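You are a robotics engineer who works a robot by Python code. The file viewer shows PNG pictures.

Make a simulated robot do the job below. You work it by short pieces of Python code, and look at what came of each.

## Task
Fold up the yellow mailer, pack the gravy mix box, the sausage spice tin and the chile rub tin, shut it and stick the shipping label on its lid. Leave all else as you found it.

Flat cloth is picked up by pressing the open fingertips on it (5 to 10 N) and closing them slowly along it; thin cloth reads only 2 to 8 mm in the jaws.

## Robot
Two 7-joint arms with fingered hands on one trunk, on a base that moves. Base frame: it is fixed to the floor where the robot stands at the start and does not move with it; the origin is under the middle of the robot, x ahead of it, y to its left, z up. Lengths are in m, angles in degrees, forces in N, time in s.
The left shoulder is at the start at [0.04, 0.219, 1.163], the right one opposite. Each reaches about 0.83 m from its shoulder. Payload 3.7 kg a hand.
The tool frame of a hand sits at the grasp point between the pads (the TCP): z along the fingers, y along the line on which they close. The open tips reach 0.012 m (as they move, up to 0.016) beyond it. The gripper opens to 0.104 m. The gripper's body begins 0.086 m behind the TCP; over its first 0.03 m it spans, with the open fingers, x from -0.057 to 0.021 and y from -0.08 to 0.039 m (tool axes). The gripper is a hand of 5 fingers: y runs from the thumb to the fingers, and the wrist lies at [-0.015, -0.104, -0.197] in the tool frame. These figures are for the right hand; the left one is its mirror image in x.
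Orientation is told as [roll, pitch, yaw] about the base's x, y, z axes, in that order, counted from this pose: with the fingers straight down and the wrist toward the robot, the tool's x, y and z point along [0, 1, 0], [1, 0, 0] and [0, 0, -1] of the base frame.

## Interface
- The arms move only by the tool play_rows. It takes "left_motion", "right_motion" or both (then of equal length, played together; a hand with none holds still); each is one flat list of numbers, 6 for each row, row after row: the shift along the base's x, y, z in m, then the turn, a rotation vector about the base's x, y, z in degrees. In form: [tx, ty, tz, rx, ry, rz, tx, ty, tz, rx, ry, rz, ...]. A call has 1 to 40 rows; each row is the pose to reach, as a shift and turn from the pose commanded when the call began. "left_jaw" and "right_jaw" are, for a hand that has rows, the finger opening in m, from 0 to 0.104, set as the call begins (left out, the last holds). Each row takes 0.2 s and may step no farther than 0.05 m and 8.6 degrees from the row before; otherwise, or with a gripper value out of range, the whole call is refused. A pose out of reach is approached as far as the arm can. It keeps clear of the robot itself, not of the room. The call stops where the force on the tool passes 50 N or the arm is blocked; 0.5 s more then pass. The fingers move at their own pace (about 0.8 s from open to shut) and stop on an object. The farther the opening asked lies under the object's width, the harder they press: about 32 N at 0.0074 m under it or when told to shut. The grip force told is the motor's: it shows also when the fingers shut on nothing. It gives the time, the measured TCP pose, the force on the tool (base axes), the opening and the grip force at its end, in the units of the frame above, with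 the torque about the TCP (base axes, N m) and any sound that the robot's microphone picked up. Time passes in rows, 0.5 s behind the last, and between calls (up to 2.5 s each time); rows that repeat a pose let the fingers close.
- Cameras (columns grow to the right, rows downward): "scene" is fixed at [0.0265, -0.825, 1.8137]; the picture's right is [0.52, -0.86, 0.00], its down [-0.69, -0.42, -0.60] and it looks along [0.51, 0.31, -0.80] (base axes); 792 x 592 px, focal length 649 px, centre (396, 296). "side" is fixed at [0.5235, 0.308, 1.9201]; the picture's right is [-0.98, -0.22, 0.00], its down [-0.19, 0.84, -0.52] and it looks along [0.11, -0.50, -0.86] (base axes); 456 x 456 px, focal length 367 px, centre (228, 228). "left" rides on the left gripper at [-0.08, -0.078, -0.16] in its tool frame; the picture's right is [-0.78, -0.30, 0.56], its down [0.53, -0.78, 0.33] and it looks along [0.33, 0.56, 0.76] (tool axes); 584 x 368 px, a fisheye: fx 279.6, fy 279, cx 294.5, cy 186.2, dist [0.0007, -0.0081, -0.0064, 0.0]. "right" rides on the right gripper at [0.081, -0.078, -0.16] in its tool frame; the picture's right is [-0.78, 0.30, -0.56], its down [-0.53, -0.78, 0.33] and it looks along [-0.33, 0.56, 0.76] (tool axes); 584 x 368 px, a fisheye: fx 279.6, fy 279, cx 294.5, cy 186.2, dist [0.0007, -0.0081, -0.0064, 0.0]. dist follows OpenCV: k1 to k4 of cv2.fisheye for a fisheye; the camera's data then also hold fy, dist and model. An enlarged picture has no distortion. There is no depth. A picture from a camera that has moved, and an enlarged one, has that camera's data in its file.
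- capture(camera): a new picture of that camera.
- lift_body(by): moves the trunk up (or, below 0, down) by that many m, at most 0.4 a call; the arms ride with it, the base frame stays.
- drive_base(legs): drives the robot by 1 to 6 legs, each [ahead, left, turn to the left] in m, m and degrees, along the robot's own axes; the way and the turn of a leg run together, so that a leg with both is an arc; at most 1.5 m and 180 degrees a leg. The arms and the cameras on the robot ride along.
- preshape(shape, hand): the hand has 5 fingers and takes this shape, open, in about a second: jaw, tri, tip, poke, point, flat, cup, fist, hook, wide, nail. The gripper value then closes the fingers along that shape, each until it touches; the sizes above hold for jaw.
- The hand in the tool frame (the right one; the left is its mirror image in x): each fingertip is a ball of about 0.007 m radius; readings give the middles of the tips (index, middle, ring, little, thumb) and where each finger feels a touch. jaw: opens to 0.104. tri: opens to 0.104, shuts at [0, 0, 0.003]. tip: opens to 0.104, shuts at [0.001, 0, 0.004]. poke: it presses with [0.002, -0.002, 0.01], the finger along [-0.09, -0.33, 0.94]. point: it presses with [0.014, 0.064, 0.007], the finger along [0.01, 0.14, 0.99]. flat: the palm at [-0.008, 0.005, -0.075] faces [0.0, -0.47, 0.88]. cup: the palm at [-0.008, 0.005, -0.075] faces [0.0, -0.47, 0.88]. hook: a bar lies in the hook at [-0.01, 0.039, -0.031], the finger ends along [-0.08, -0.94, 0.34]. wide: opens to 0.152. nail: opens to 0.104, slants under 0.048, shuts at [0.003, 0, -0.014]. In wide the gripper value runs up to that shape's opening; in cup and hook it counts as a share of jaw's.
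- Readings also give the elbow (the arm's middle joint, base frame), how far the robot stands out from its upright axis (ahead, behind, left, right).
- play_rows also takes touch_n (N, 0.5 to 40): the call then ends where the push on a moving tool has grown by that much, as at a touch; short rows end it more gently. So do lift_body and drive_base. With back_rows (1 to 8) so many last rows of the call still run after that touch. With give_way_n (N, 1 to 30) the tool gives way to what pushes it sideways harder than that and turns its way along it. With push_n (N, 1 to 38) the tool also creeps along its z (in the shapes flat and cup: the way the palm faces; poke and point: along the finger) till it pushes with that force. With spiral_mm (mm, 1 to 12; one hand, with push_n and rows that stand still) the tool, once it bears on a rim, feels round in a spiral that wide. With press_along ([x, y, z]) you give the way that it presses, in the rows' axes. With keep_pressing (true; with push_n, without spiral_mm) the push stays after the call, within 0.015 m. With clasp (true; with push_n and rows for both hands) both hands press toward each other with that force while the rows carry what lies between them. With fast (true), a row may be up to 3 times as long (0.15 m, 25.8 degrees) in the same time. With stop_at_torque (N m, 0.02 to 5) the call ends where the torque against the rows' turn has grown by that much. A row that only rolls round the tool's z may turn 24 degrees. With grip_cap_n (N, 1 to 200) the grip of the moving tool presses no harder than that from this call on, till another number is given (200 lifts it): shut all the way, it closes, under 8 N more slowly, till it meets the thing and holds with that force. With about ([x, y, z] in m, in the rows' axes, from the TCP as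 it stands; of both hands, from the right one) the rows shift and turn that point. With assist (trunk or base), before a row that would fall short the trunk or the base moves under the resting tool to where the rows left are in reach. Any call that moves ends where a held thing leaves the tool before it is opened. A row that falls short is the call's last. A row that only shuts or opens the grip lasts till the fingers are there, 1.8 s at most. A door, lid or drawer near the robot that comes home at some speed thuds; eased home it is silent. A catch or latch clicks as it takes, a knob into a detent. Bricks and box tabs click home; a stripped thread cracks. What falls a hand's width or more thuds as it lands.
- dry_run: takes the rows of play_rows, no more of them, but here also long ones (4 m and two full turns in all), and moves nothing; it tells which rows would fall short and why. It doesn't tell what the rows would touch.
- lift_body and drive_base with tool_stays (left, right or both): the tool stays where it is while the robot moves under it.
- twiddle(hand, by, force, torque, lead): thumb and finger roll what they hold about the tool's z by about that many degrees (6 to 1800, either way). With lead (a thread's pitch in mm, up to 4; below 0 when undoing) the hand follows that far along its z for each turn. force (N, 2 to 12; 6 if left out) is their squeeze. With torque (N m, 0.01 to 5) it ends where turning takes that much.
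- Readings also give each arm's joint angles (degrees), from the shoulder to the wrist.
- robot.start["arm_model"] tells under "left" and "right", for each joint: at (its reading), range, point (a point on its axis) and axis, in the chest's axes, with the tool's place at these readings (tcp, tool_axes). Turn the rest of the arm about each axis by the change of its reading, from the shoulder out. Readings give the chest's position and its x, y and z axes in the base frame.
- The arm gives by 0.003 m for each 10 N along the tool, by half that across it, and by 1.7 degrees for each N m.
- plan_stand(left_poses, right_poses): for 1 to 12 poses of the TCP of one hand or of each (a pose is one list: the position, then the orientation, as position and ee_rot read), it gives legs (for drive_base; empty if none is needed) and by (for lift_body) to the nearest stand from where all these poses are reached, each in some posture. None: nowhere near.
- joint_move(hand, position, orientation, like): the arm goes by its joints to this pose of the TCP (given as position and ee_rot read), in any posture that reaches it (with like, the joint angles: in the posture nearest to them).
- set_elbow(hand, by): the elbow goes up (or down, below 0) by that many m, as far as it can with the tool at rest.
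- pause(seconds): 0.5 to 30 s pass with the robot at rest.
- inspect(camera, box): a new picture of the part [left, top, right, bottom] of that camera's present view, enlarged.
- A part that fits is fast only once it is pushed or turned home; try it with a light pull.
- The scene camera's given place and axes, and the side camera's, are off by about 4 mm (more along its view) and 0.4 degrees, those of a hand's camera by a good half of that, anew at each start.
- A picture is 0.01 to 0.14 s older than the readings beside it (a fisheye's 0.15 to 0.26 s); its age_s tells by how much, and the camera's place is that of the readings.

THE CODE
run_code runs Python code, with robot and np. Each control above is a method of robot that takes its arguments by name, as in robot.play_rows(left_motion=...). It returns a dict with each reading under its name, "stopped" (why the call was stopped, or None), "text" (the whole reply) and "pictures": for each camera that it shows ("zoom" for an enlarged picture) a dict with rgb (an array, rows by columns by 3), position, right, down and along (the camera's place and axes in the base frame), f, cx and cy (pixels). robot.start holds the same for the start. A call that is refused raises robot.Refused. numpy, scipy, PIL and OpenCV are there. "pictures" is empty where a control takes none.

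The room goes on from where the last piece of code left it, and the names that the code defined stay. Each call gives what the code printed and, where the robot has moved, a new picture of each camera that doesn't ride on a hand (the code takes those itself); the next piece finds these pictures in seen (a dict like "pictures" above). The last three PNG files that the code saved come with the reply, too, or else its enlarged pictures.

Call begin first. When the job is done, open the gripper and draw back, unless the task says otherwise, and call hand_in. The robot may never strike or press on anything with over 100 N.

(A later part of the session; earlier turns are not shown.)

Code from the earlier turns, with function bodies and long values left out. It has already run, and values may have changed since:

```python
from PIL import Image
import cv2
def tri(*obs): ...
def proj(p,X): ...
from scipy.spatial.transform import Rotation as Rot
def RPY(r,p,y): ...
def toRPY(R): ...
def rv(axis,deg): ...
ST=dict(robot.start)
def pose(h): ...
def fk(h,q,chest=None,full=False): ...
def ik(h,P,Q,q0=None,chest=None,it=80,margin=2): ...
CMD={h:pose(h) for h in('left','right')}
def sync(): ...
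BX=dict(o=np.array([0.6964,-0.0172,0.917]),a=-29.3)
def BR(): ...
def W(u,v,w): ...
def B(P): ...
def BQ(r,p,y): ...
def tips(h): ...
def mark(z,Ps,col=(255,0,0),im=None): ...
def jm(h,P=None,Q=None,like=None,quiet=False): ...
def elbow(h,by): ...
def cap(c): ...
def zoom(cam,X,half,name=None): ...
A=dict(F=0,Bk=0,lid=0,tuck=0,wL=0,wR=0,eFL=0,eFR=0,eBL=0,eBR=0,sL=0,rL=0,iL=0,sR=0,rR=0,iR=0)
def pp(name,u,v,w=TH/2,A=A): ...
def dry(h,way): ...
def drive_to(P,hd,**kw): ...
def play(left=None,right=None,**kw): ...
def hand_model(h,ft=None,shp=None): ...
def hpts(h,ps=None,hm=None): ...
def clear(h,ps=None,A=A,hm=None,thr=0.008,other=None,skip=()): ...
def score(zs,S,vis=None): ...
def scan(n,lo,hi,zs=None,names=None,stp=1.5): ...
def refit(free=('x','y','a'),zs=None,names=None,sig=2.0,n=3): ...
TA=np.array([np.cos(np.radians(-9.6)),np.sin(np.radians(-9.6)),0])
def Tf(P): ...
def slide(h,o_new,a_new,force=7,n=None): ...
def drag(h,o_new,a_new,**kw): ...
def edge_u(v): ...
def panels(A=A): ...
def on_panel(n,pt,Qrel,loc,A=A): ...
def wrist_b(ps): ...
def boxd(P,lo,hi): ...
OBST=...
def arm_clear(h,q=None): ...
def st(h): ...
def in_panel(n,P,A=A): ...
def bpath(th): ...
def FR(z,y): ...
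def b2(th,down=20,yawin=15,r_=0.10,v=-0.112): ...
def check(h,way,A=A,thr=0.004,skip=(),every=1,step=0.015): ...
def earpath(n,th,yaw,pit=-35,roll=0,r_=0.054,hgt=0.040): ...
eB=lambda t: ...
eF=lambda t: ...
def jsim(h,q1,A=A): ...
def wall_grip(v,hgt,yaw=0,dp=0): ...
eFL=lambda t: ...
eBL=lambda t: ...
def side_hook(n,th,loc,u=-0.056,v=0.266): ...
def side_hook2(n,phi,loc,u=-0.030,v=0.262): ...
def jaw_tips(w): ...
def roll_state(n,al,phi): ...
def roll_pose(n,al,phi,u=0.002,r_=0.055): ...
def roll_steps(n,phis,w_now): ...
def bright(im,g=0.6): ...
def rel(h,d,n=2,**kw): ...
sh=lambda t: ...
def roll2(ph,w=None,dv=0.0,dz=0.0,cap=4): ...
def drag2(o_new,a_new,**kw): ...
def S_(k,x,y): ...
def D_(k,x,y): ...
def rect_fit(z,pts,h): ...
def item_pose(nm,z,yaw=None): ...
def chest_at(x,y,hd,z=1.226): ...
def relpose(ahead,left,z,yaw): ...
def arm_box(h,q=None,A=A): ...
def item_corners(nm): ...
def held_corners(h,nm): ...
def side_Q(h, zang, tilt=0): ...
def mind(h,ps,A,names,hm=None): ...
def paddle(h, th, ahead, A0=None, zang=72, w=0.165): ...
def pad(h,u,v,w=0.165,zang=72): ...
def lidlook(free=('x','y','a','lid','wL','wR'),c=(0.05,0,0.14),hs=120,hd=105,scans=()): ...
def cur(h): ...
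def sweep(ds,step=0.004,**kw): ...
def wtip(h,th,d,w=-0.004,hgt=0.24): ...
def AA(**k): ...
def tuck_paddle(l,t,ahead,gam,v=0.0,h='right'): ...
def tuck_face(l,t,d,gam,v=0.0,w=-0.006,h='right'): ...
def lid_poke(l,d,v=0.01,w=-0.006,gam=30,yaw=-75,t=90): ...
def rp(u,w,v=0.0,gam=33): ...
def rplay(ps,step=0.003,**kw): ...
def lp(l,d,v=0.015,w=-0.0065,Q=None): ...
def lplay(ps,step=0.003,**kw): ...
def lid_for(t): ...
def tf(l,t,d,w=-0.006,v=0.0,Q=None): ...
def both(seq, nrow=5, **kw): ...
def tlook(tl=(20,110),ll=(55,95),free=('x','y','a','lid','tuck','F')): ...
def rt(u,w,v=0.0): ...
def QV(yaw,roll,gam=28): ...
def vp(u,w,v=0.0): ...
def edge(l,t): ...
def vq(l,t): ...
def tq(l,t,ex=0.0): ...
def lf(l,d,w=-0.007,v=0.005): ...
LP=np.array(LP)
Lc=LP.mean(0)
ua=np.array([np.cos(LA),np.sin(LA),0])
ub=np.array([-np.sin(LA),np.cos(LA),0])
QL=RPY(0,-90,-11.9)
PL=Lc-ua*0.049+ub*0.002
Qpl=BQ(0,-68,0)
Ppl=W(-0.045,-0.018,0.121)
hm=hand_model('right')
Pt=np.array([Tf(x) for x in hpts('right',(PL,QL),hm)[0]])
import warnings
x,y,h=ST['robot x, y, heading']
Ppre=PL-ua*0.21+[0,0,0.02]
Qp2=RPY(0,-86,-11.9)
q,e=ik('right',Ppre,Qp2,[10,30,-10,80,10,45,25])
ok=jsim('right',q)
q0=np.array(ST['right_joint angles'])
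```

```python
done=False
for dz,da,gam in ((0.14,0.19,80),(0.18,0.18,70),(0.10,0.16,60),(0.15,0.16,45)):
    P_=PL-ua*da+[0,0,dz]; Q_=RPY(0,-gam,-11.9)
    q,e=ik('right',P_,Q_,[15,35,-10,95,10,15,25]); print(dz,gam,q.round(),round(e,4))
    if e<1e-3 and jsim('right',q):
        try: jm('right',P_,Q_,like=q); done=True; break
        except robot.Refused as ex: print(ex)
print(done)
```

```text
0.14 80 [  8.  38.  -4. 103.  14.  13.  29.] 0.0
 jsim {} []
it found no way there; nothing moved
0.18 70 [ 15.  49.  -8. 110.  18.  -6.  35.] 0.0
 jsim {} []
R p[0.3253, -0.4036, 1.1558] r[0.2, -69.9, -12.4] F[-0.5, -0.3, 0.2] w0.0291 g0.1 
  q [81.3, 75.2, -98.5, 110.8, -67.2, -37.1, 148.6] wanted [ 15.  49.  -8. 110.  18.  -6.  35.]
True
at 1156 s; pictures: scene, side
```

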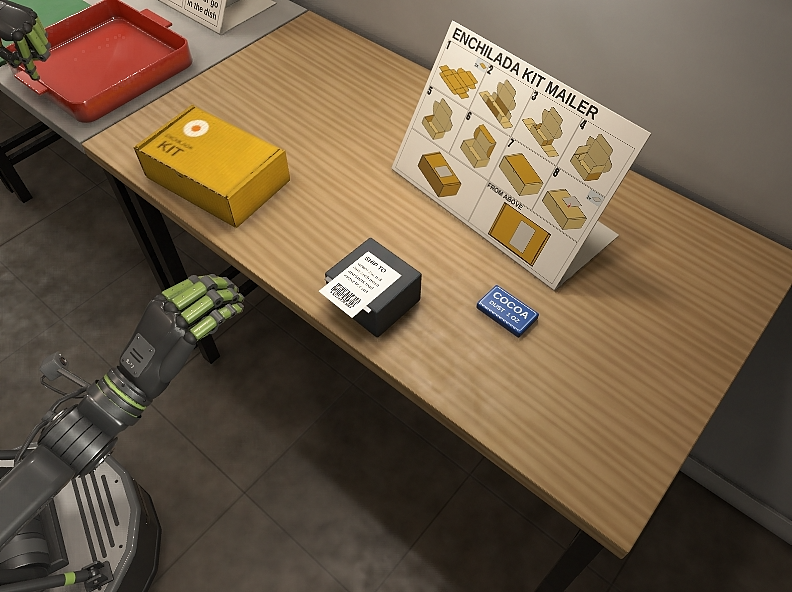

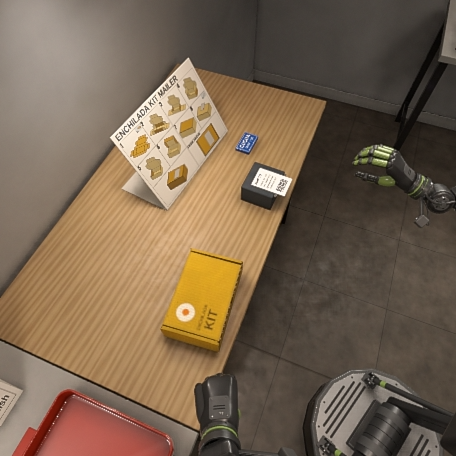

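```python
print(ST['right_elbow'])
elbow('right',-0.12); elbow('right',-0.12); sync()
Ppre=PL-ua*0.20+[0,0,0.0]
check('right',[(Ppre,QL)],thr=-1); dry('right',[(Ppre,QL)])
```

```text
[-0.1793, -0.3835, 1.202]
right elbow [-0.1877, -0.354, 1.0913] [22.4, 62.6, -25.2, 110.6, -60.6, -14.6, 124.2]
right elbow [-0.1603, -0.3046, 1.0107] [14.4, 44.5, -4.1, 110.6, 42.9, -8.6, 7.1]
  obst {} q end [ 11.  36. -25.  72.  30.  55.  11.]
every row is in reach
right fingertips at the last pose, as now bent (base frame): [[0.31, -0.393, 0.997], [0.307, -0.409, 0.997], [0.3, -0.424, 0.998], [0.285, -0.437, 1.0], [0.308, -0.399, 0.952]]
at 1160 s; pictures: scene, side
```

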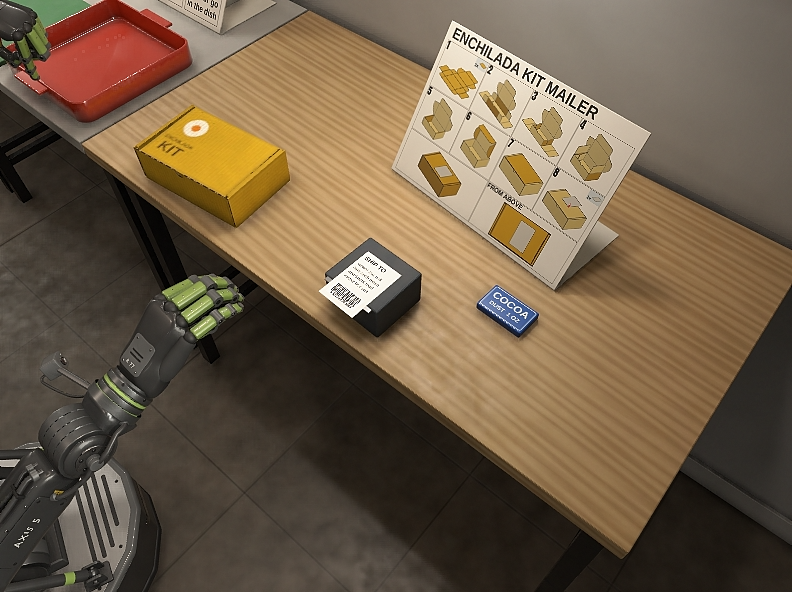

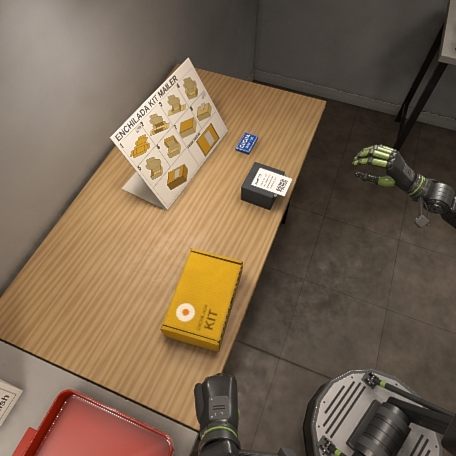

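```python
Ppre=PL-ua*0.23
r=play(right=[(Ppre,QL)],astep=3); print(ST['right_joint angles'])
x,y,h=ST['robot x, y, heading']
drive_to(np.array([x,y,0])+TA*0.12,h)
print(Tf(pose('right')[0]),B(pose('left')[0]))
r=play(right=[(PL-ua*0.04,QL)],step=0.012); print(ST['right_joint angles'],ST['right_elbow'])
print(tips('right').round(4))
zl1=zoom('scene',Lc+[-0.03,0,-0.01],58); Image.fromarray(mark(zl1,LP)).save('a.png')
p=cap('right'); Image.fromarray(mark(p,LP)).save('b.png')
dry('right',[(PL,QL),(PL-ua*0.03+[0,0,0.07],QL),(W(-0.10,-0.2,0.16),BQ(0,-80,0)),(Ppl,Qpl)])
```

```text
R p[0.2756, -0.3902, 0.9755] r[-144.9, -89.7, 132.9] F[0.4, 0.4, 0.2] w0.0291 g0.0 
[5.0, 38.7, -22.8, 78.4, 32.3, 56.1, 8.8]
base [0.0771, 0.1153, -30.1] boxframe [-0.6003  0.1133] None [0.0813, 0.1147, 1.2262]
[-0.092  -0.7174  0.077 ] [-0.0131  0.2303  0.2245]
R p[0.4613, -0.4312, 0.9742] r[-126.6, -89.8, 115.0] F[0.4, -1.0, -0.6] w0.0291 g0.1 
[19.2, 32.3, -27.9, 63.3, 28.2, 56.3, 12.9] [0.0135, -0.288, 0.9742]
[[ 0.4663 -0.4266  0.996 ]
 [ 0.4623 -0.4428  0.9963]
 [ 0.4553 -0.4575  0.9982]
 [ 0.4416 -0.4694  0.9993]
 [ 0.4651 -0.4317  0.9512]]
every row is in reach
right fingertips at the last pose, as now bent (base frame): [[0.636, -0.041, 1.04], [0.635, -0.058, 1.04], [0.631, -0.074, 1.043], [0.619, -0.088, 1.049], [0.618, -0.046, 0.999]]
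at 1166 s; pictures: scene, side, a.png, b.png
```

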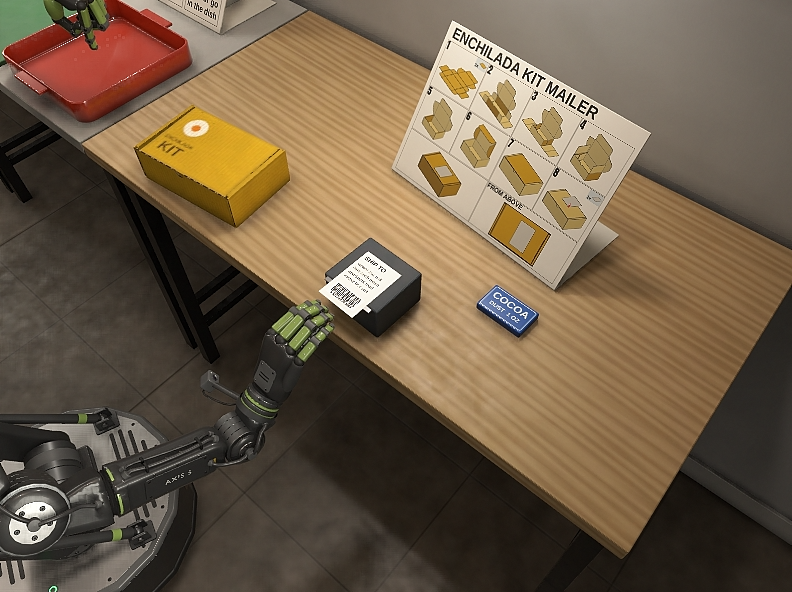

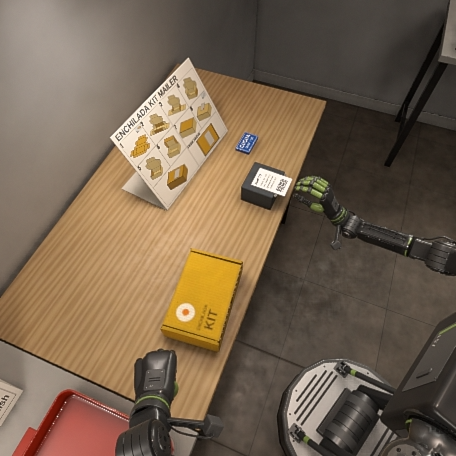

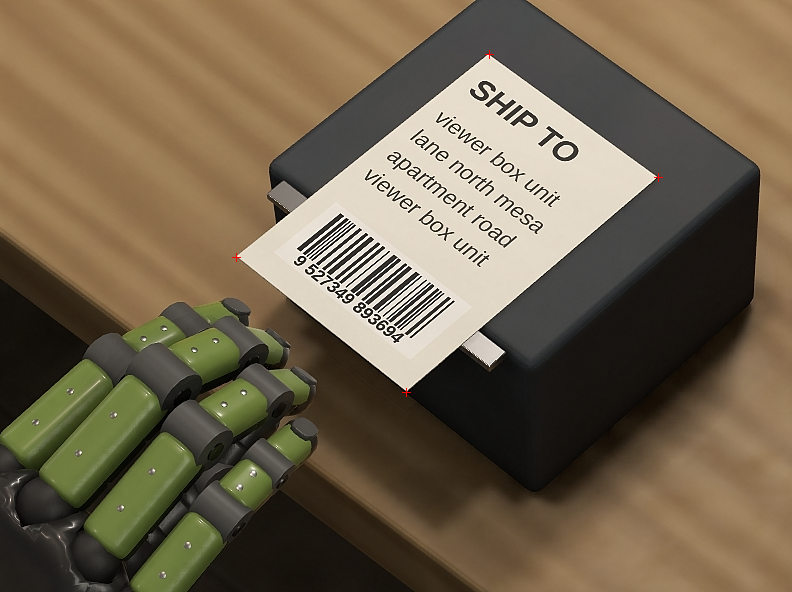

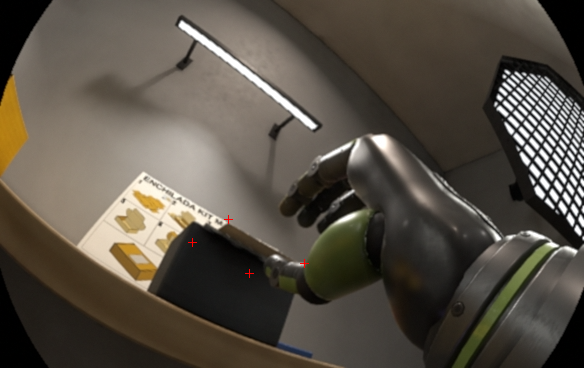

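```python
sync()
r=play(right=[(PL-ua*0.02+[0,0,0.0005],QL),(PL+[0,0,0.0005],QL)],step=0.005,touch_n=3)
print(pose('right')[0]-PL)
r=play(right=[CMD['right']],hold=4,right_jaw=0.008,grip_cap_n=8)
T_=tips('right'); print(((T_-Lc)@np.c_[ua,ub,[0,0,1]]).round(4))
zh=zoom('right',PL,45); Image.fromarray(mark(zh,LP)).save('b.png')
zl1=zoom('scene',Lc+[-0.03,0,-0.01],58); Image.fromarray(mark(zl1,LP)).save('a.png')
```

```text
R p[0.4991, -0.4407, 0.9771] r[35.4, -89.5, -47.8] F[-0.6, -0.3, -0.6] w0.0291 g0.1 
[-0.0013 -0.0013  0.0008]
R p[0.4992, -0.4408, 0.9771] r[35.3, -89.5, -47.7] F[-0.5, 0.0, -0.4] w0.0098 g7.1 touch=[[0.0062, 0.0021, 0.0023], None, [-0.0275, 0.0014, -0.0003], None, [0.0012, 0.0027, 0.0002]] 
[[-0.0479  0.0066  0.0094]
 [-0.0474 -0.011   0.0089]
 [-0.051  -0.0264  0.0076]
 [-0.0614 -0.0429  0.0092]
 [-0.0501  0.0006 -0.0051]]
at 1170 s; pictures: scene, side, b.png, a.png
```

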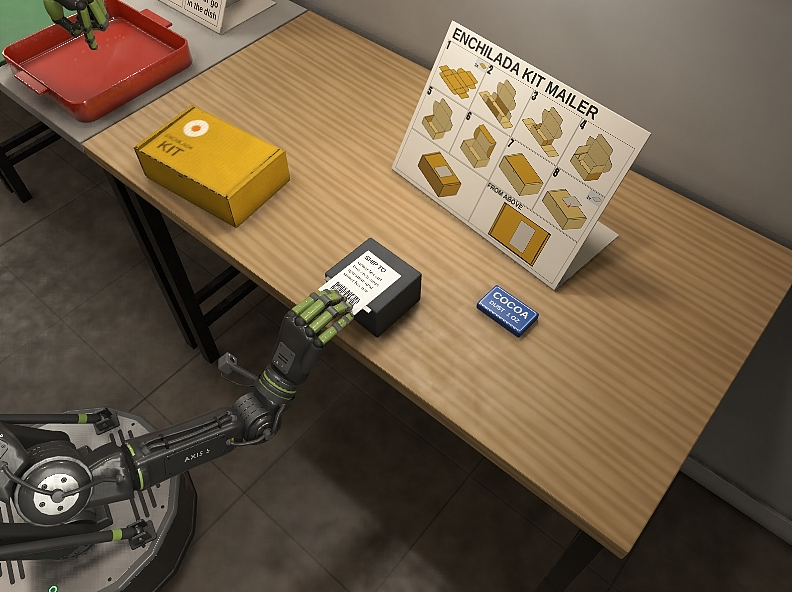

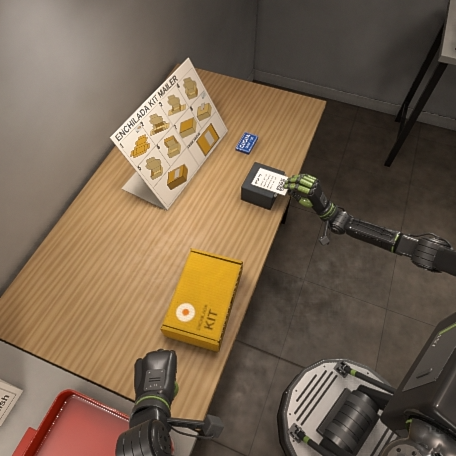

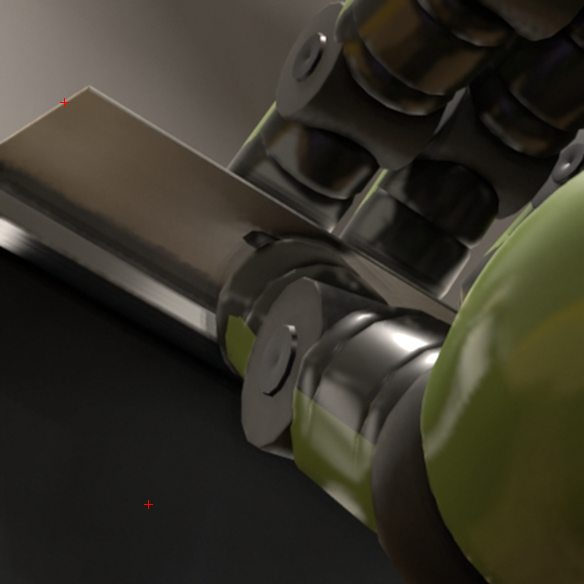

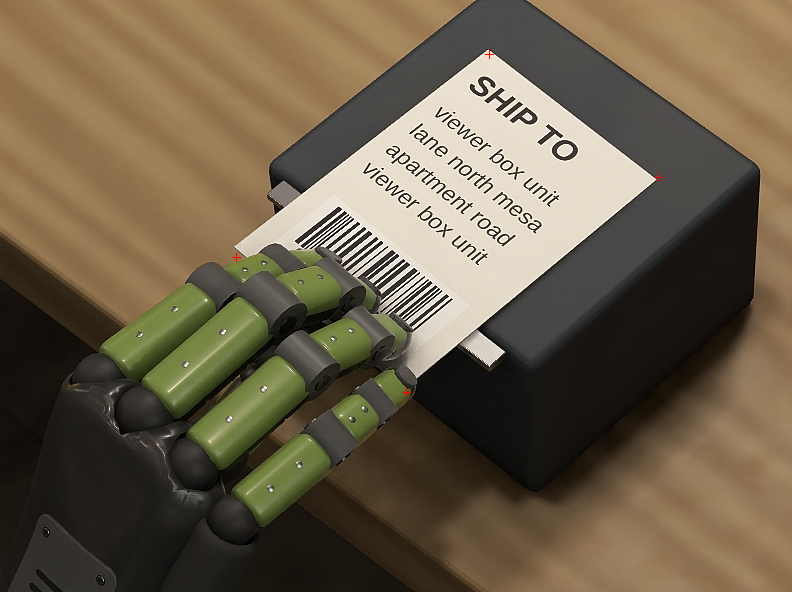

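```python
r=play(right=[CMD['right']],hold=3,right_jaw=0.0,grip_cap_n=8)
r=play(right=[(CMD['right'][0]+[0,0,0.02]-ua*0.002,QL)],step=0.002,touch_n=5,ok=True)
print([l for l in r['text'].split('\n') if 'heard' in l])
zl1=zoom('scene',Lc+[-0.01,0,0.0],58); Image.fromarray(zl1['rgb']).save('a.png')
zl2=zoom('side',Lc+[-0.01,0,0.0],36); Image.fromarray(cv2.resize(zl2['rgb'],None,fx=2,fy=2,interpolation=cv2.INTER_CUBIC)).save('b.png')
p=cap('right'); Image.fromarray(p['rgb']).save('c.png')
```

```text
R p[0.4992, -0.4408, 0.977] r[34.5, -89.6, -46.9] F[-0.1, -0.6, -0.4] w0.0056 g8.4 touch=[[0.0064, 0.0018, 0.0039], None, [-0.0278, 0.0016, 0.0011], None, [0.0005, 0.0012, 0.0002]] 
R p[0.497, -0.4389, 0.9972] r[35.5, -89.7, -47.8] F[0.9, 0.1, 0.4] w0.0042 g7.9 touch=[[0.0051, 0.0018, 0.0029], [-0.0095, 0.0002, 0.0016], [-0.0265, -0.0013, 0.0], None, [0.0001, 0.0015, 0.0021]] 
[]
at 1174 s; pictures: scene, side, a.png, b.png, c.png
```

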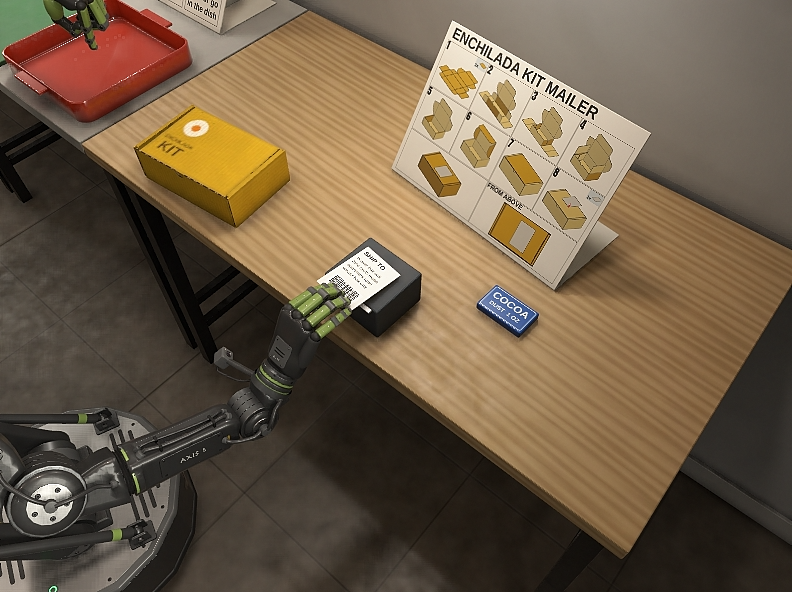

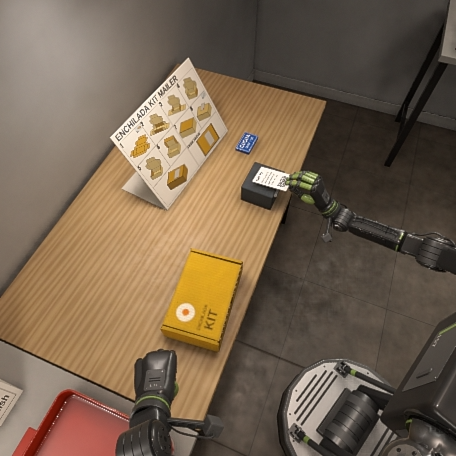

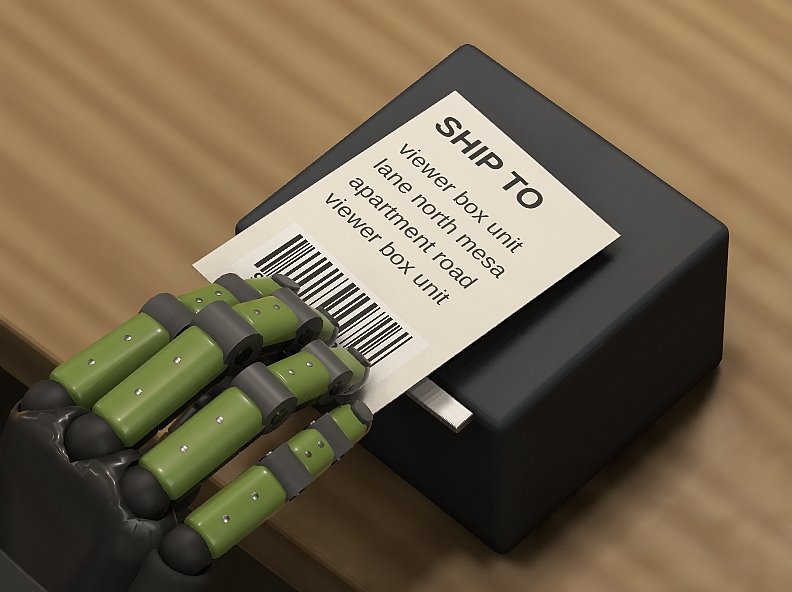

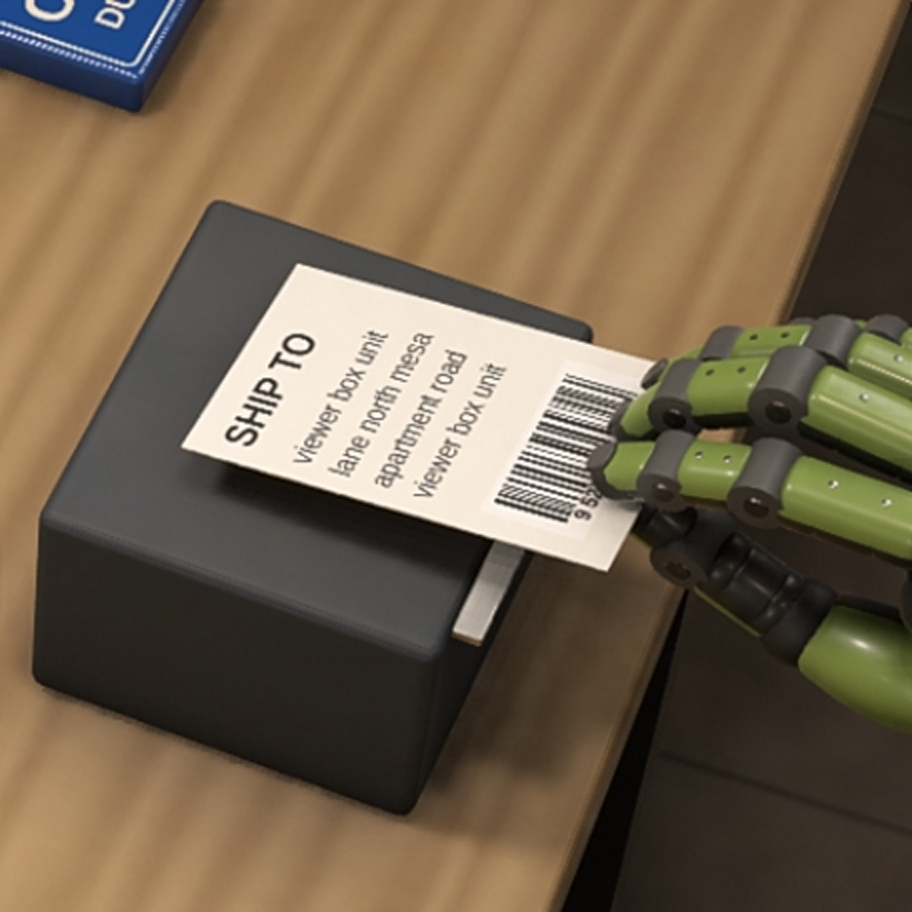

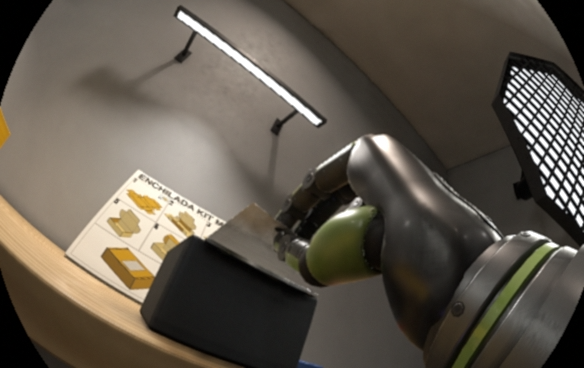

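```python
def lab_pose(obs):
    # obs: {corner index: ((u,v) scene zoom,(u,v) side zoom x2)}; corners 0 back-left,1 back-right,2 front-right,3 front-left
    M=np.array([[0.057,0.038,0],[0.057,-0.038,0],[-0.057,-0.038,0],[-0.057,0.038,0]]); ks=list(obs); X=[]
    for k in ks:
        a,b=obs[k]; x,e=tri((zl1,*a),(zl2,b[0]/2-0.25,b[1]/2-0.25)); X.append(x); print(k,x.round(4),e)
    X=np.array(X); m=M[ks]; R,_=Rot.align_vectors(X-X.mean(0),m-m.mean(0)); R=R.as_matrix(); c=X.mean(0)-R@m.mean(0)
    print('resid',np.abs(m@R.T+c-X).max().round(4),'rpy',Rot.from_matrix(R).as_euler('xyz',degrees=True).round(1),'c',c.round(4)); return c,R
c,R=lab_pose({0:((455,91),(181,447)),1:((621,236),(297,263)),3:((192,266),(608,571))})
r=play(right=[(CMD['right'][0]+[0,0,0.04],QL)],step=0.004)
zl1=zoom('scene',Lc+[-0.01,0,0.05],58); Image.fromarray(zl1['rgb']).save('a.png')
zl2=zoom('side',Lc+[-0.01,0,0.05],36); Image.fromarray(cv2.resize(zl2['rgb'],None,fx=2,fy=2,interpolation=cv2.INTER_CUBIC)).save('b.png')
```

```text
0 [ 0.6093 -0.4277  0.991 ] [0.0, 0.0]
1 [ 0.5914 -0.501   0.9825] [0.0001, 0.0001]
3 [ 0.4989 -0.4024  1.0035] [0.0003, 0.0003]
resid 0.0001 rpy [  6.5   6.3 -12.9] c [ 0.5452 -0.4517  0.993 ]
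R p[0.4967, -0.4374, 1.0386] r[37.8, -89.6, -50.0] F[-0.3, -0.1, -0.4] w0.0025 g8.1 touch=[[0.0053, 0.0029, 0.0033], [-0.0111, 0.0012, 0.003], [-0.0265, 0.0, -0.0008], None, [-0.0005, 0.0007, 0.0027]]
at 1176 s; pictures: scene, side, a.png, b.png
```

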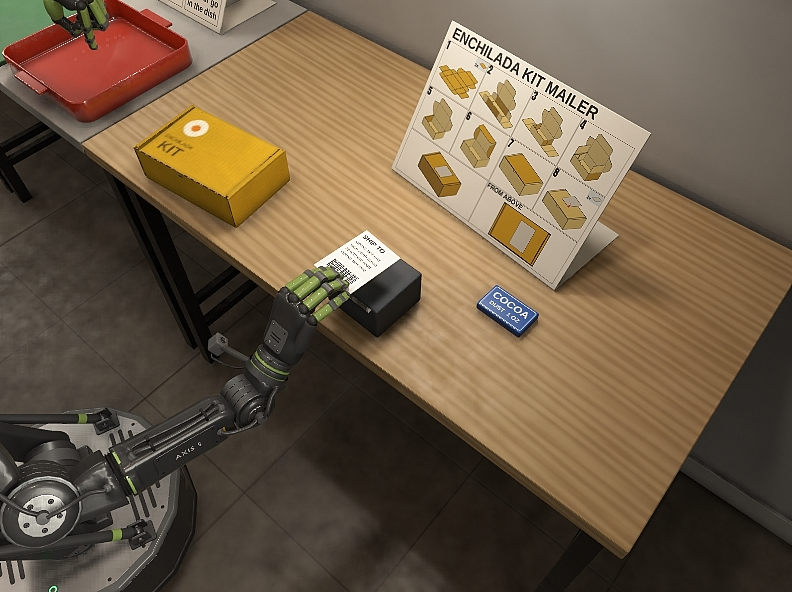

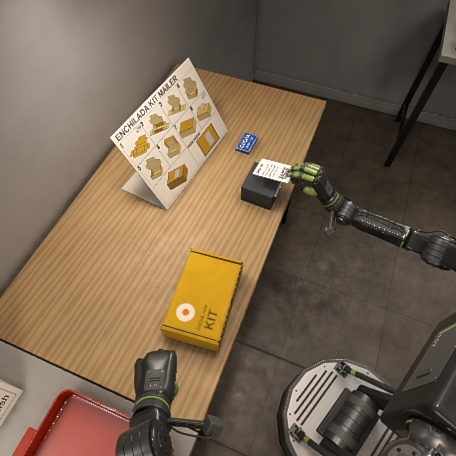

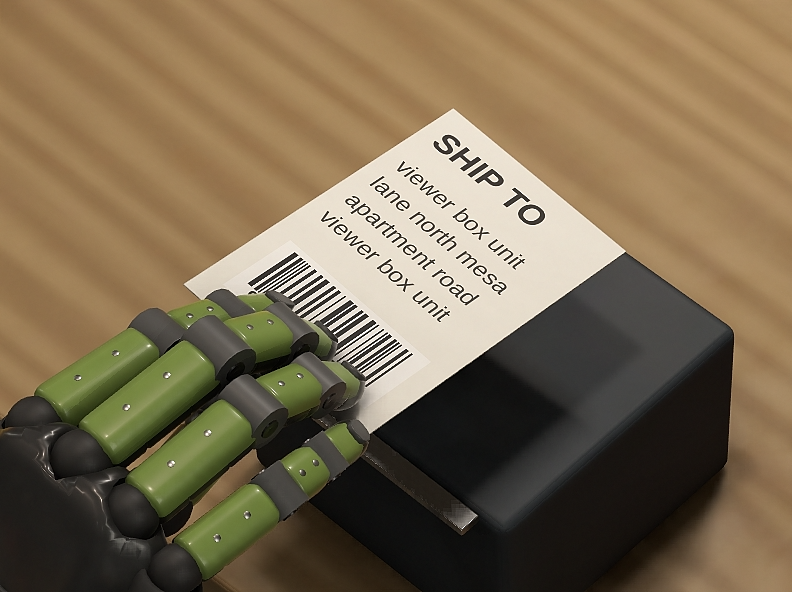

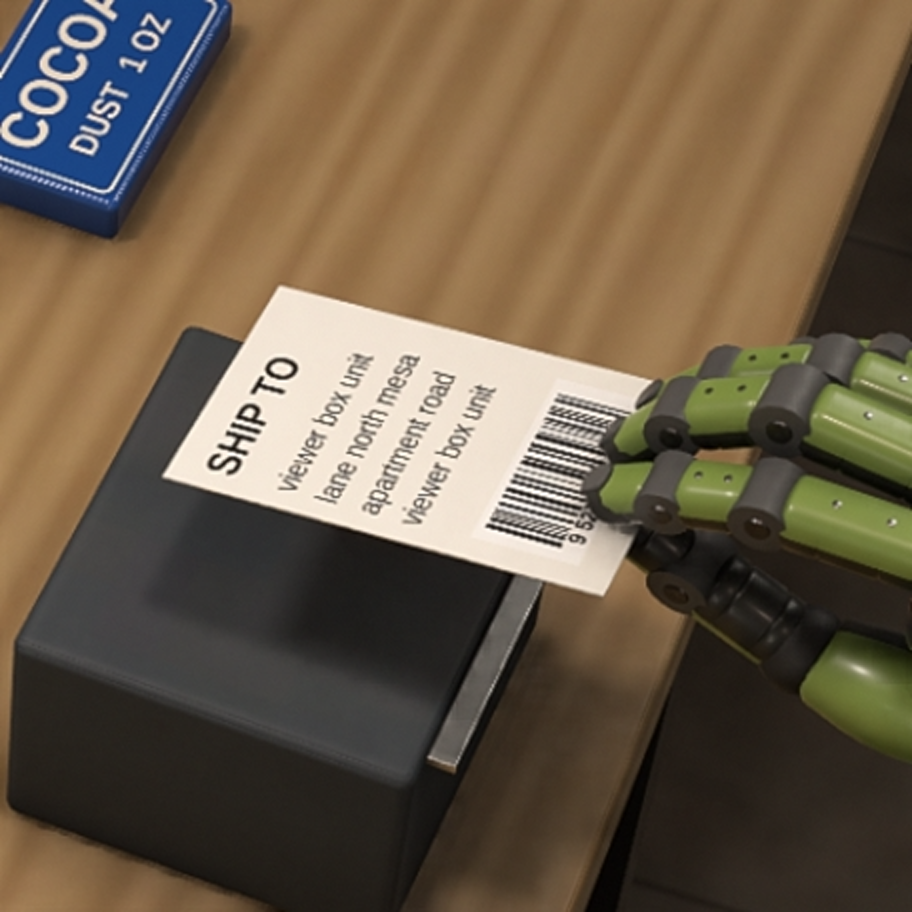

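```python
c,R=lab_pose({0:((453,109),(162,476)),1:((626,251),(279,286)),3:((184,285),(604,596))})
def inhand(c,R): p,Q=pose('right'); return Q.T@(c-p),Q.T@R
LH=inhand(c,R); print(LH[0].round(4))
A['tuck']=90; A['F']=90
ZT=B(pp('lid',0.154+0.02,0,0))[2]; print('lid top',ZT,B(pp('lid',0.29,0,0))[2])
def place(tau,h=0.0,du=0.0,dv=0.0):
    Rl=BR()@rv([0,1,0],tau); far=W(0.057+du,-0.020+dv,ZT+h); cl=far-Rl@[0.057,0,0]
    Q=Rl@LH[1].T; return (cl-Q@LH[0],Q)
for tau in (14,18,22,26):
    ps=place(tau); print(tau,B(ps[0]).round(4),np.round(toRPY(BR().T@ps[1]),1),clear('right',ps,thr=0.015,skip=('base','wL','wR')))
way=[(CMD['right'][0]+[0,0.02,0.02],QL),place(10,0.06,-0.02,-0.22),place(21,0.035)]
check('right',way,thr=-1); dry('right',way+[place(21)])
```

```text
0 [ 0.6096 -0.4265  1.0306] [0.0001, 0.0001]
1 [ 0.5925 -0.4998  1.0237] [0.0, 0.0]
3 [ 0.4991 -0.4023  1.0437] [0.0002, 0.0002]
resid 0.0003 rpy [  5.3   6.6 -12.3] c [ 0.5458 -0.4511  1.0337]
[-0.0031 -0.0046  0.0509]
lid top 0.07912314156863287 0.0769572529029674
14 [-0.0482 -0.0172  0.1041] [-32.3 -80.8  33.4] th2-F -5, th3-F -2, th2-lid -2, th3-lid 0, th2-tuck -1, th3-tuck 1, wrist-table -23
18 [-0.0462 -0.0172  0.1114] [-22.3 -77.3  23.5] th2-F 3, th3-F 8, th2-lid 6, th3-lid 9, th2-tuck 7, th3-tuck 11, wrist-table -1
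22 [-0.0437 -0.0172  0.1185] [-16.6 -73.5  18. ] th2-F 12, th2-lid 15
26 [-0.0407 -0.0172  0.1254] [-13.1 -69.7  14.7] 
  obst {'hand-printer': 27} q end [ 14. -12. -31.  90.  15.   5. -24.]
every row is in reach
right fingertips at the last pose, as now bent (base frame): [[0.629, -0.039, 1.023], [0.63, -0.056, 1.024], [0.626, -0.072, 1.024], [0.613, -0.086, 1.028], [0.624, -0.046, 1.012]]
at 1176 s; pictures: scene, side
```

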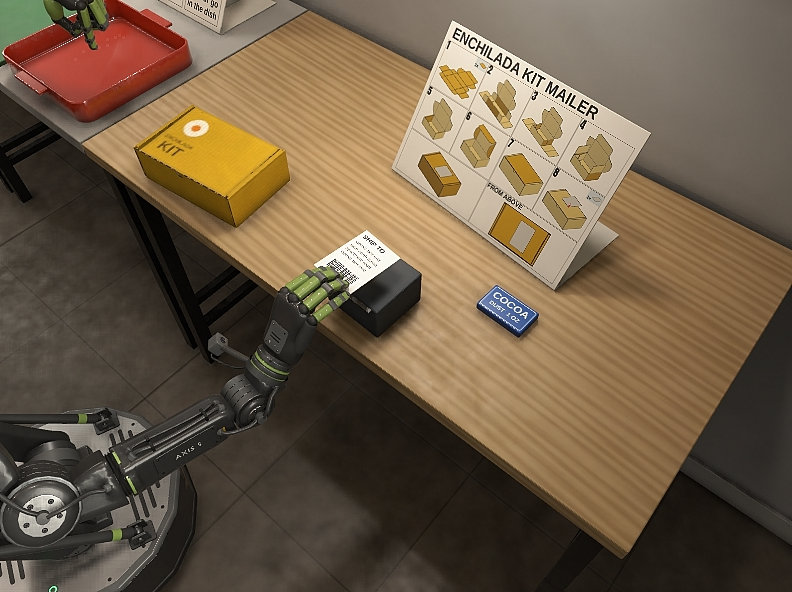

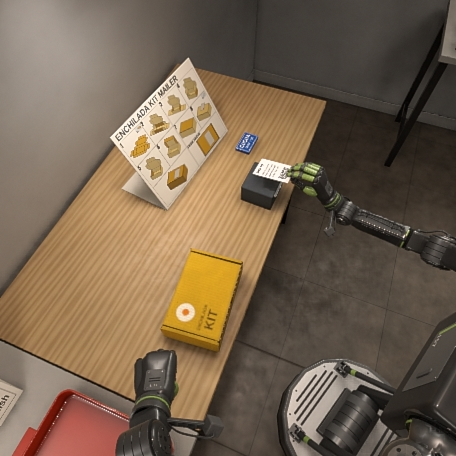

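```python
r=play(right=way[:2],step=0.012,astep=2); print(ST['right_joint angles'])
r=play(right=way[2:],step=0.012,astep=2); print(ST['right_joint angles'],ST['right_elbow'])
def labshot(X,hs=62,hd=42):
    global zl1,zl2
    zl1=zoom('scene',X,hs); zl2=zoom('side',X,hd)
    p,Q=pose('right'); cl=p+Q@LH[0]; Rl=Q@LH[1]; C=[cl+Rl@m for m in np.array([[0.057,0.038,0],[0.057,-0.038,0],[-0.057,-0.038,0],[-0.057,0.038,0]])]
    Tg=[W(u,v,ZT) for u,v in ((0.057,0.018),(0.057,-0.058),(-0.057,-0.058),(-0.057,0.018))]
    Image.fromarray(mark(zl1,Tg,(0,0,255),mark(zl1,C))).save('a.png')
    Image.fromarray(cv2.resize(mark(zl2,Tg,(0,0,255),mark(zl2,C)),None,fx=2,fy=2,interpolation=cv2.INTER_CUBIC)).save('b.png')
labshot(W(0,-0.02,0.11))
```

```text
R p[0.5859, -0.2633, 1.0574] r[-52.0, -83.7, 49.5] F[-0.8, 0.1, -0.6] w0.0016 g7.8 touch=[[0.0056, 0.0019, 0.0024], [-0.0112, 0.0007, 0.0025], [-0.0278, -0.0002, 0.0002], None, [0.0005, 0.0017, 0.0022]] 
[27.0, 20.3, -33.9, 80.8, 25.1, 29.4, 0.8]
R p[0.6239, -0.0434, 1.053] r[-17.5, -74.3, 15.3] F[-0.8, -0.5, 0.0] w0.0011 g7.3 touch=[[0.0059, 0.0016, 0.0032], [-0.0103, 0.0011, 0.0027], [-0.0283, -0.0001, -0.0001], None, [0.0, 0.0009, 0.002]] 
[43.3, 11.4, -74.0, 91.0, 105.9, 43.9, -76.0] [0.1735, -0.2415, 1.0015]
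at 1186 s; pictures: scene, side, a.png, b.png
```

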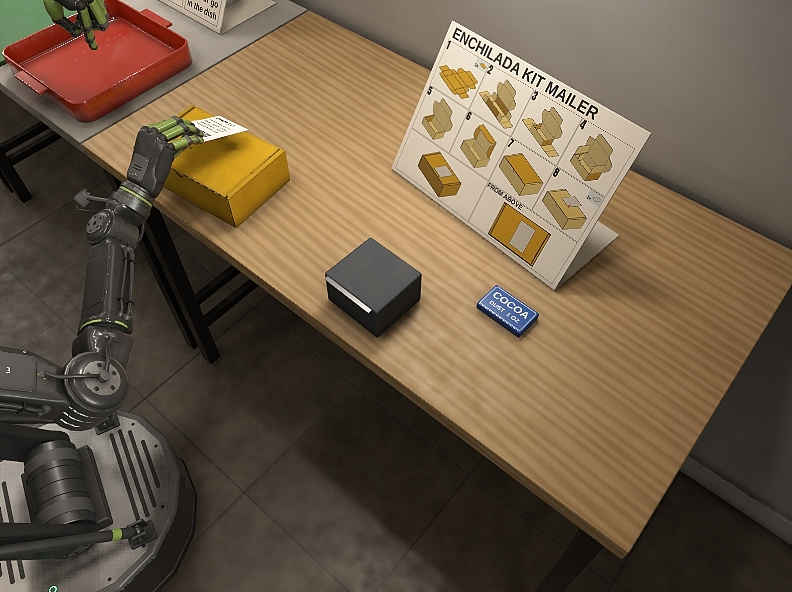

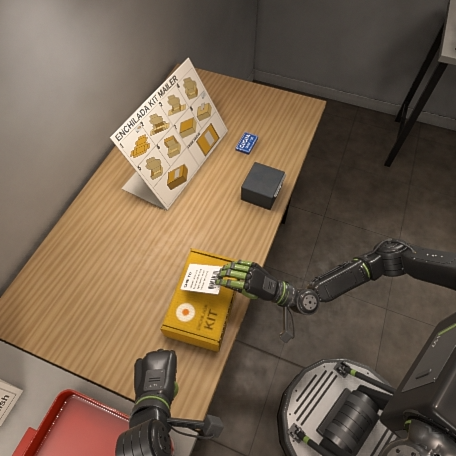

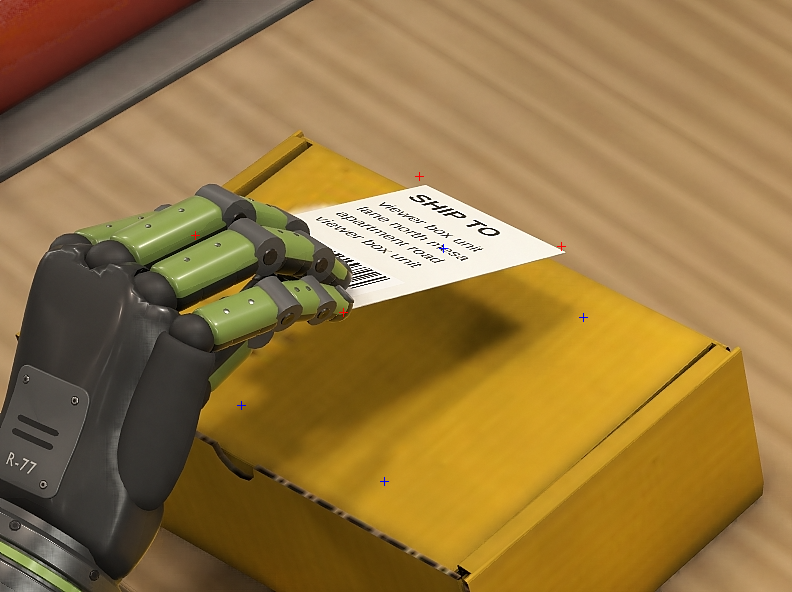

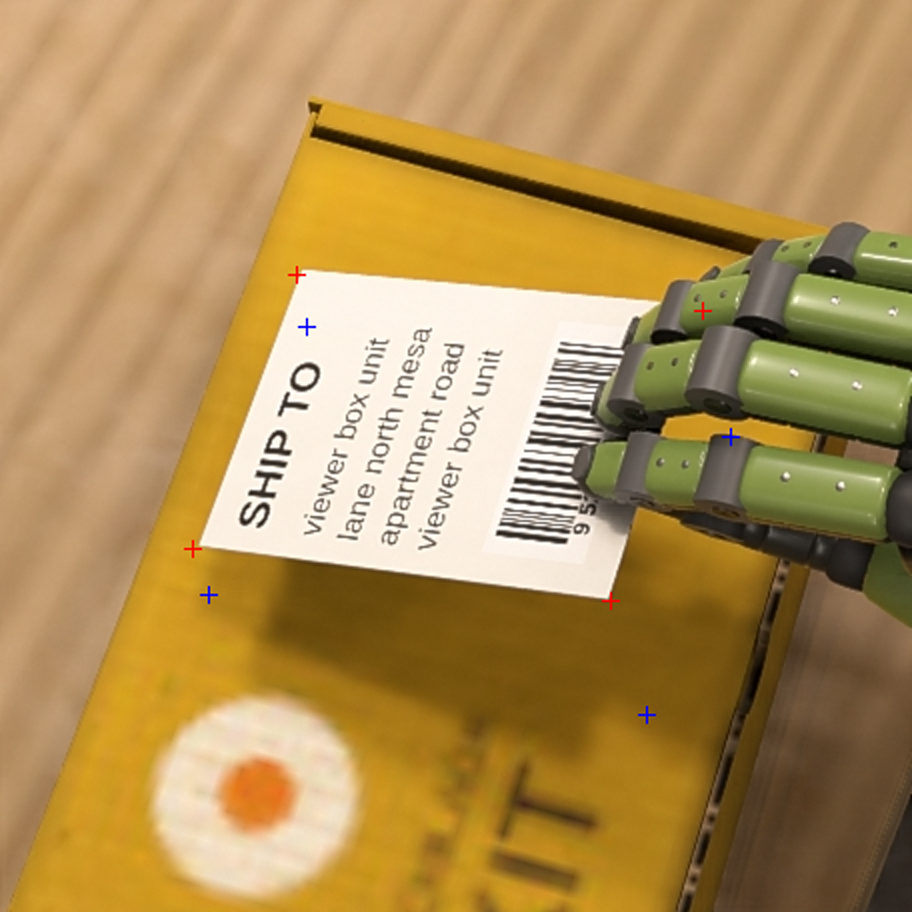

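```python
import inspect
print(LH)
print(pose('left'), pose('right'))
```

```text
(array([-0.0031, -0.0046,  0.0509]), array([[-0.0025,  0.9961, -0.0885],
       [-0.1096,  0.0877,  0.9901],
       [ 0.994 ,  0.0122,  0.1089]]))
(array([0.6697, 0.1998, 1.1244]), array([[ 0.9585,  0.2814,  0.0458],
       [ 0.2851, -0.9441, -0.1658],
       [-0.0034,  0.1719, -0.9851]])) (array([ 0.6239, -0.0434,  1.053 ]), array([[ 0.0276,  0.261 ,  0.9649],
       [ 0.9963,  0.0714, -0.0478],
       [-0.0814,  0.9627, -0.2581]]))
at 1186 s; pictures: none, as the robot has not moved
```

```python
labshot(W(0,-0.02,0.11))
print(ZT, BX)
Image.fromarray(cap('right')['rgb']).save('c.png')
```

```text
0.07912314156863287 {'o': array([ 0.6702, -0.0311,  0.9   ]), 'a': np.float64(-3.1765739297208024)}
at 1186 s; pictures: a.png, b.png, c.png
```

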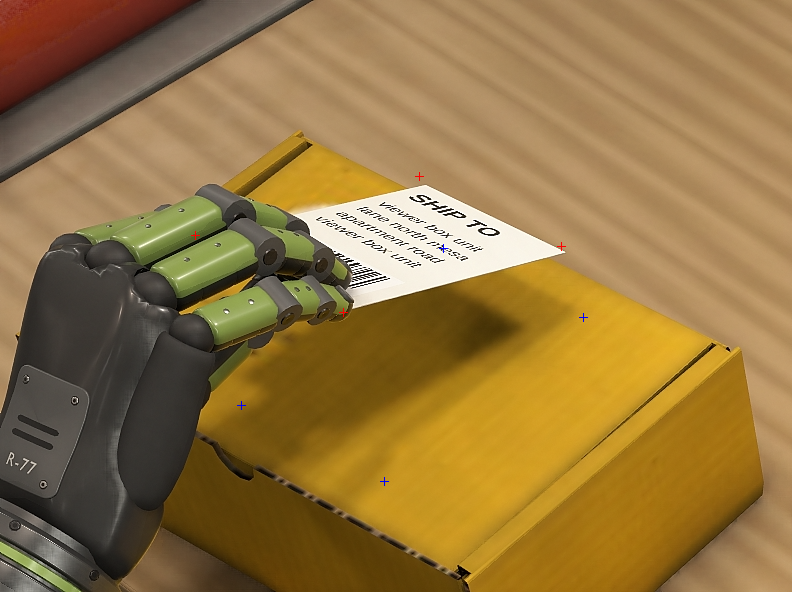

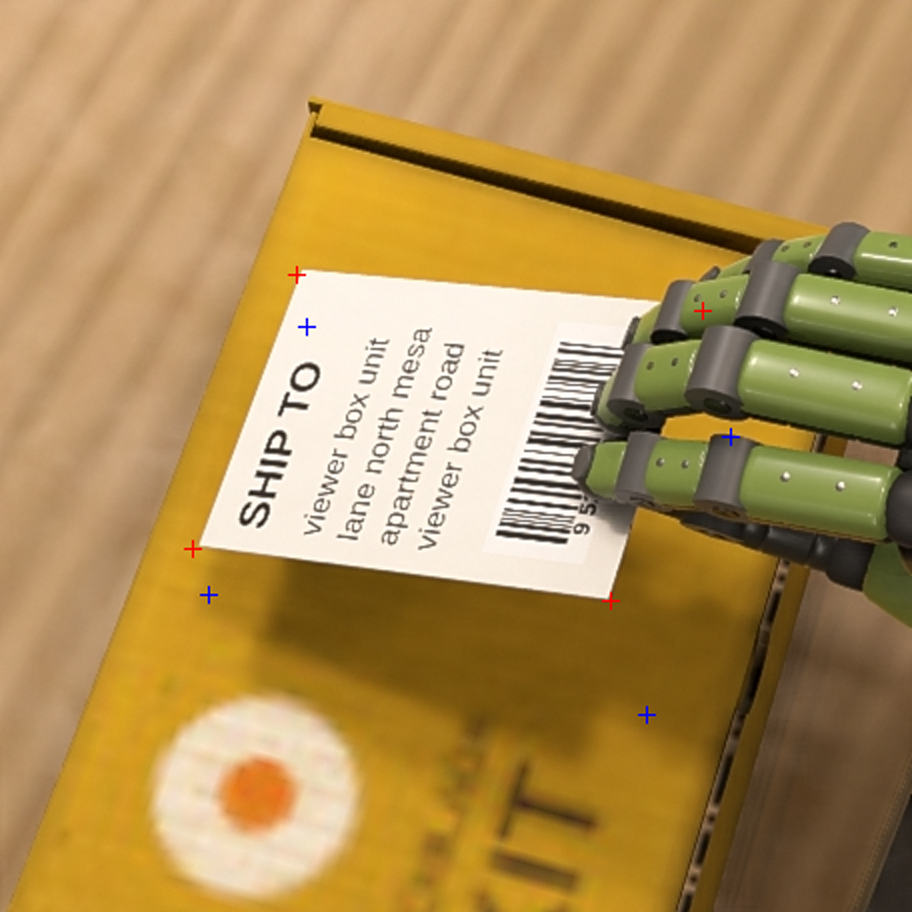

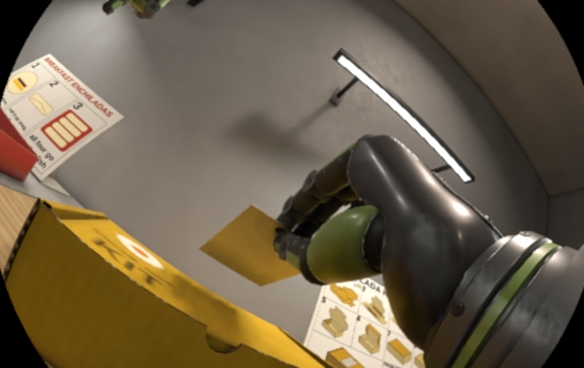

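```python
from scipy.optimize import least_squares
M=np.array([[0.057,0.038,0],[0.057,-0.038,0],[-0.057,-0.038,0],[-0.057,0.038,0]])
p,Q=pose('right'); c0=p+Q@LH[0]; R0=Q@LH[1]
obs=[(zl1,0,(425,185)),(zl1,1,(566,253)),(zl2,0,(199/2-.25,546/2-.25)),(zl2,1,(299/2-.25,269/2-.25)),(zl2,3,(610/2-.25,598/2-.25))]
def res(x):
    R=Rot.from_rotvec(x[3:]).as_matrix()@R0; c=c0+x[:3]; r=[]
    for cam,k,uv in obs: r+=list(np.array(proj(cam,c+R@M[k])).ravel()[:2]-uv)
    g=c+R@[-0.05,0,0]-(c0+R0@[-0.05,0,0])
    return r+[g[2]/0.0004]+list(x[3:]/0.05)
s=least_squares(res,np.zeros(6)); print(s.x.round(4), s.fun.round(1))
c1=c0+s.x[:3]; R1=Rot.from_rotvec(s.x[3:]).as_matrix()@R0
print([B(c1+R1@m).round(4) for m in M])
LH_old=LH; LH=inhand(c1,R1)
for tau in (19,20,21,22,24):
    ps=place(tau,0); print(tau,B(ps[0]).round(4),clear('right',ps,A,hand_model('right'),thr=0.02), ik('right',*ps)[0].round())
```

```text
[ 0.0003 -0.0017 -0.0014 -0.0206  0.0256 -0.0002] [-0.5  0.4 -0.2 -0.7 -0.2 -0.3  0.9  0.2 -0.8 -0.7 -0.7 -0.4  0.5 -0. ]
[array([0.0558, 0.0174, 0.1115]), array([ 0.0553, -0.0586,  0.1132]), array([-0.05  , -0.0569,  0.157 ]), array([-0.0495,  0.0191,  0.1553])]
19 [-0.0464 -0.0159  0.1134] th2-F 5, th3-F 9, th2-lid 8, th3-lid 11, th2-tuck 9, th3-tuck 12, wrist-table -1 [ 41.  10. -77.  82.  91.  48. -60.]
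20 [-0.0458 -0.0159  0.1152] th2-F 7, th3-F 12, th2-lid 10, th3-lid 13, th2-tuck 11, th3-tuck 15, wrist-table 5 [ 41.  10. -76.  83.  93.  47. -62.]
21 [-0.0452 -0.0159  0.117 ] th2-F 9, th3-F 14, th2-lid 12, th3-lid 15, th2-tuck 13, th3-tuck 17, wrist-table 10 [ 41.  10. -76.  84.  95.  46. -64.]
22 [-0.0445 -0.0159  0.1188] th2-F 12, th3-F 16, th2-lid 14, th3-lid 18, th2-tuck 15, th3-tuck 19, wrist-table 16 [ 42.  11. -76.  85.  97.  45. -66.]
24 [-0.0431 -0.0159  0.1223] th2-F 16, th2-lid 19, th2-tuck 20 [ 42.  11. -75.  87. 102.  44. -70.]
at 1186 s; pictures: none, as the robot has not moved
```

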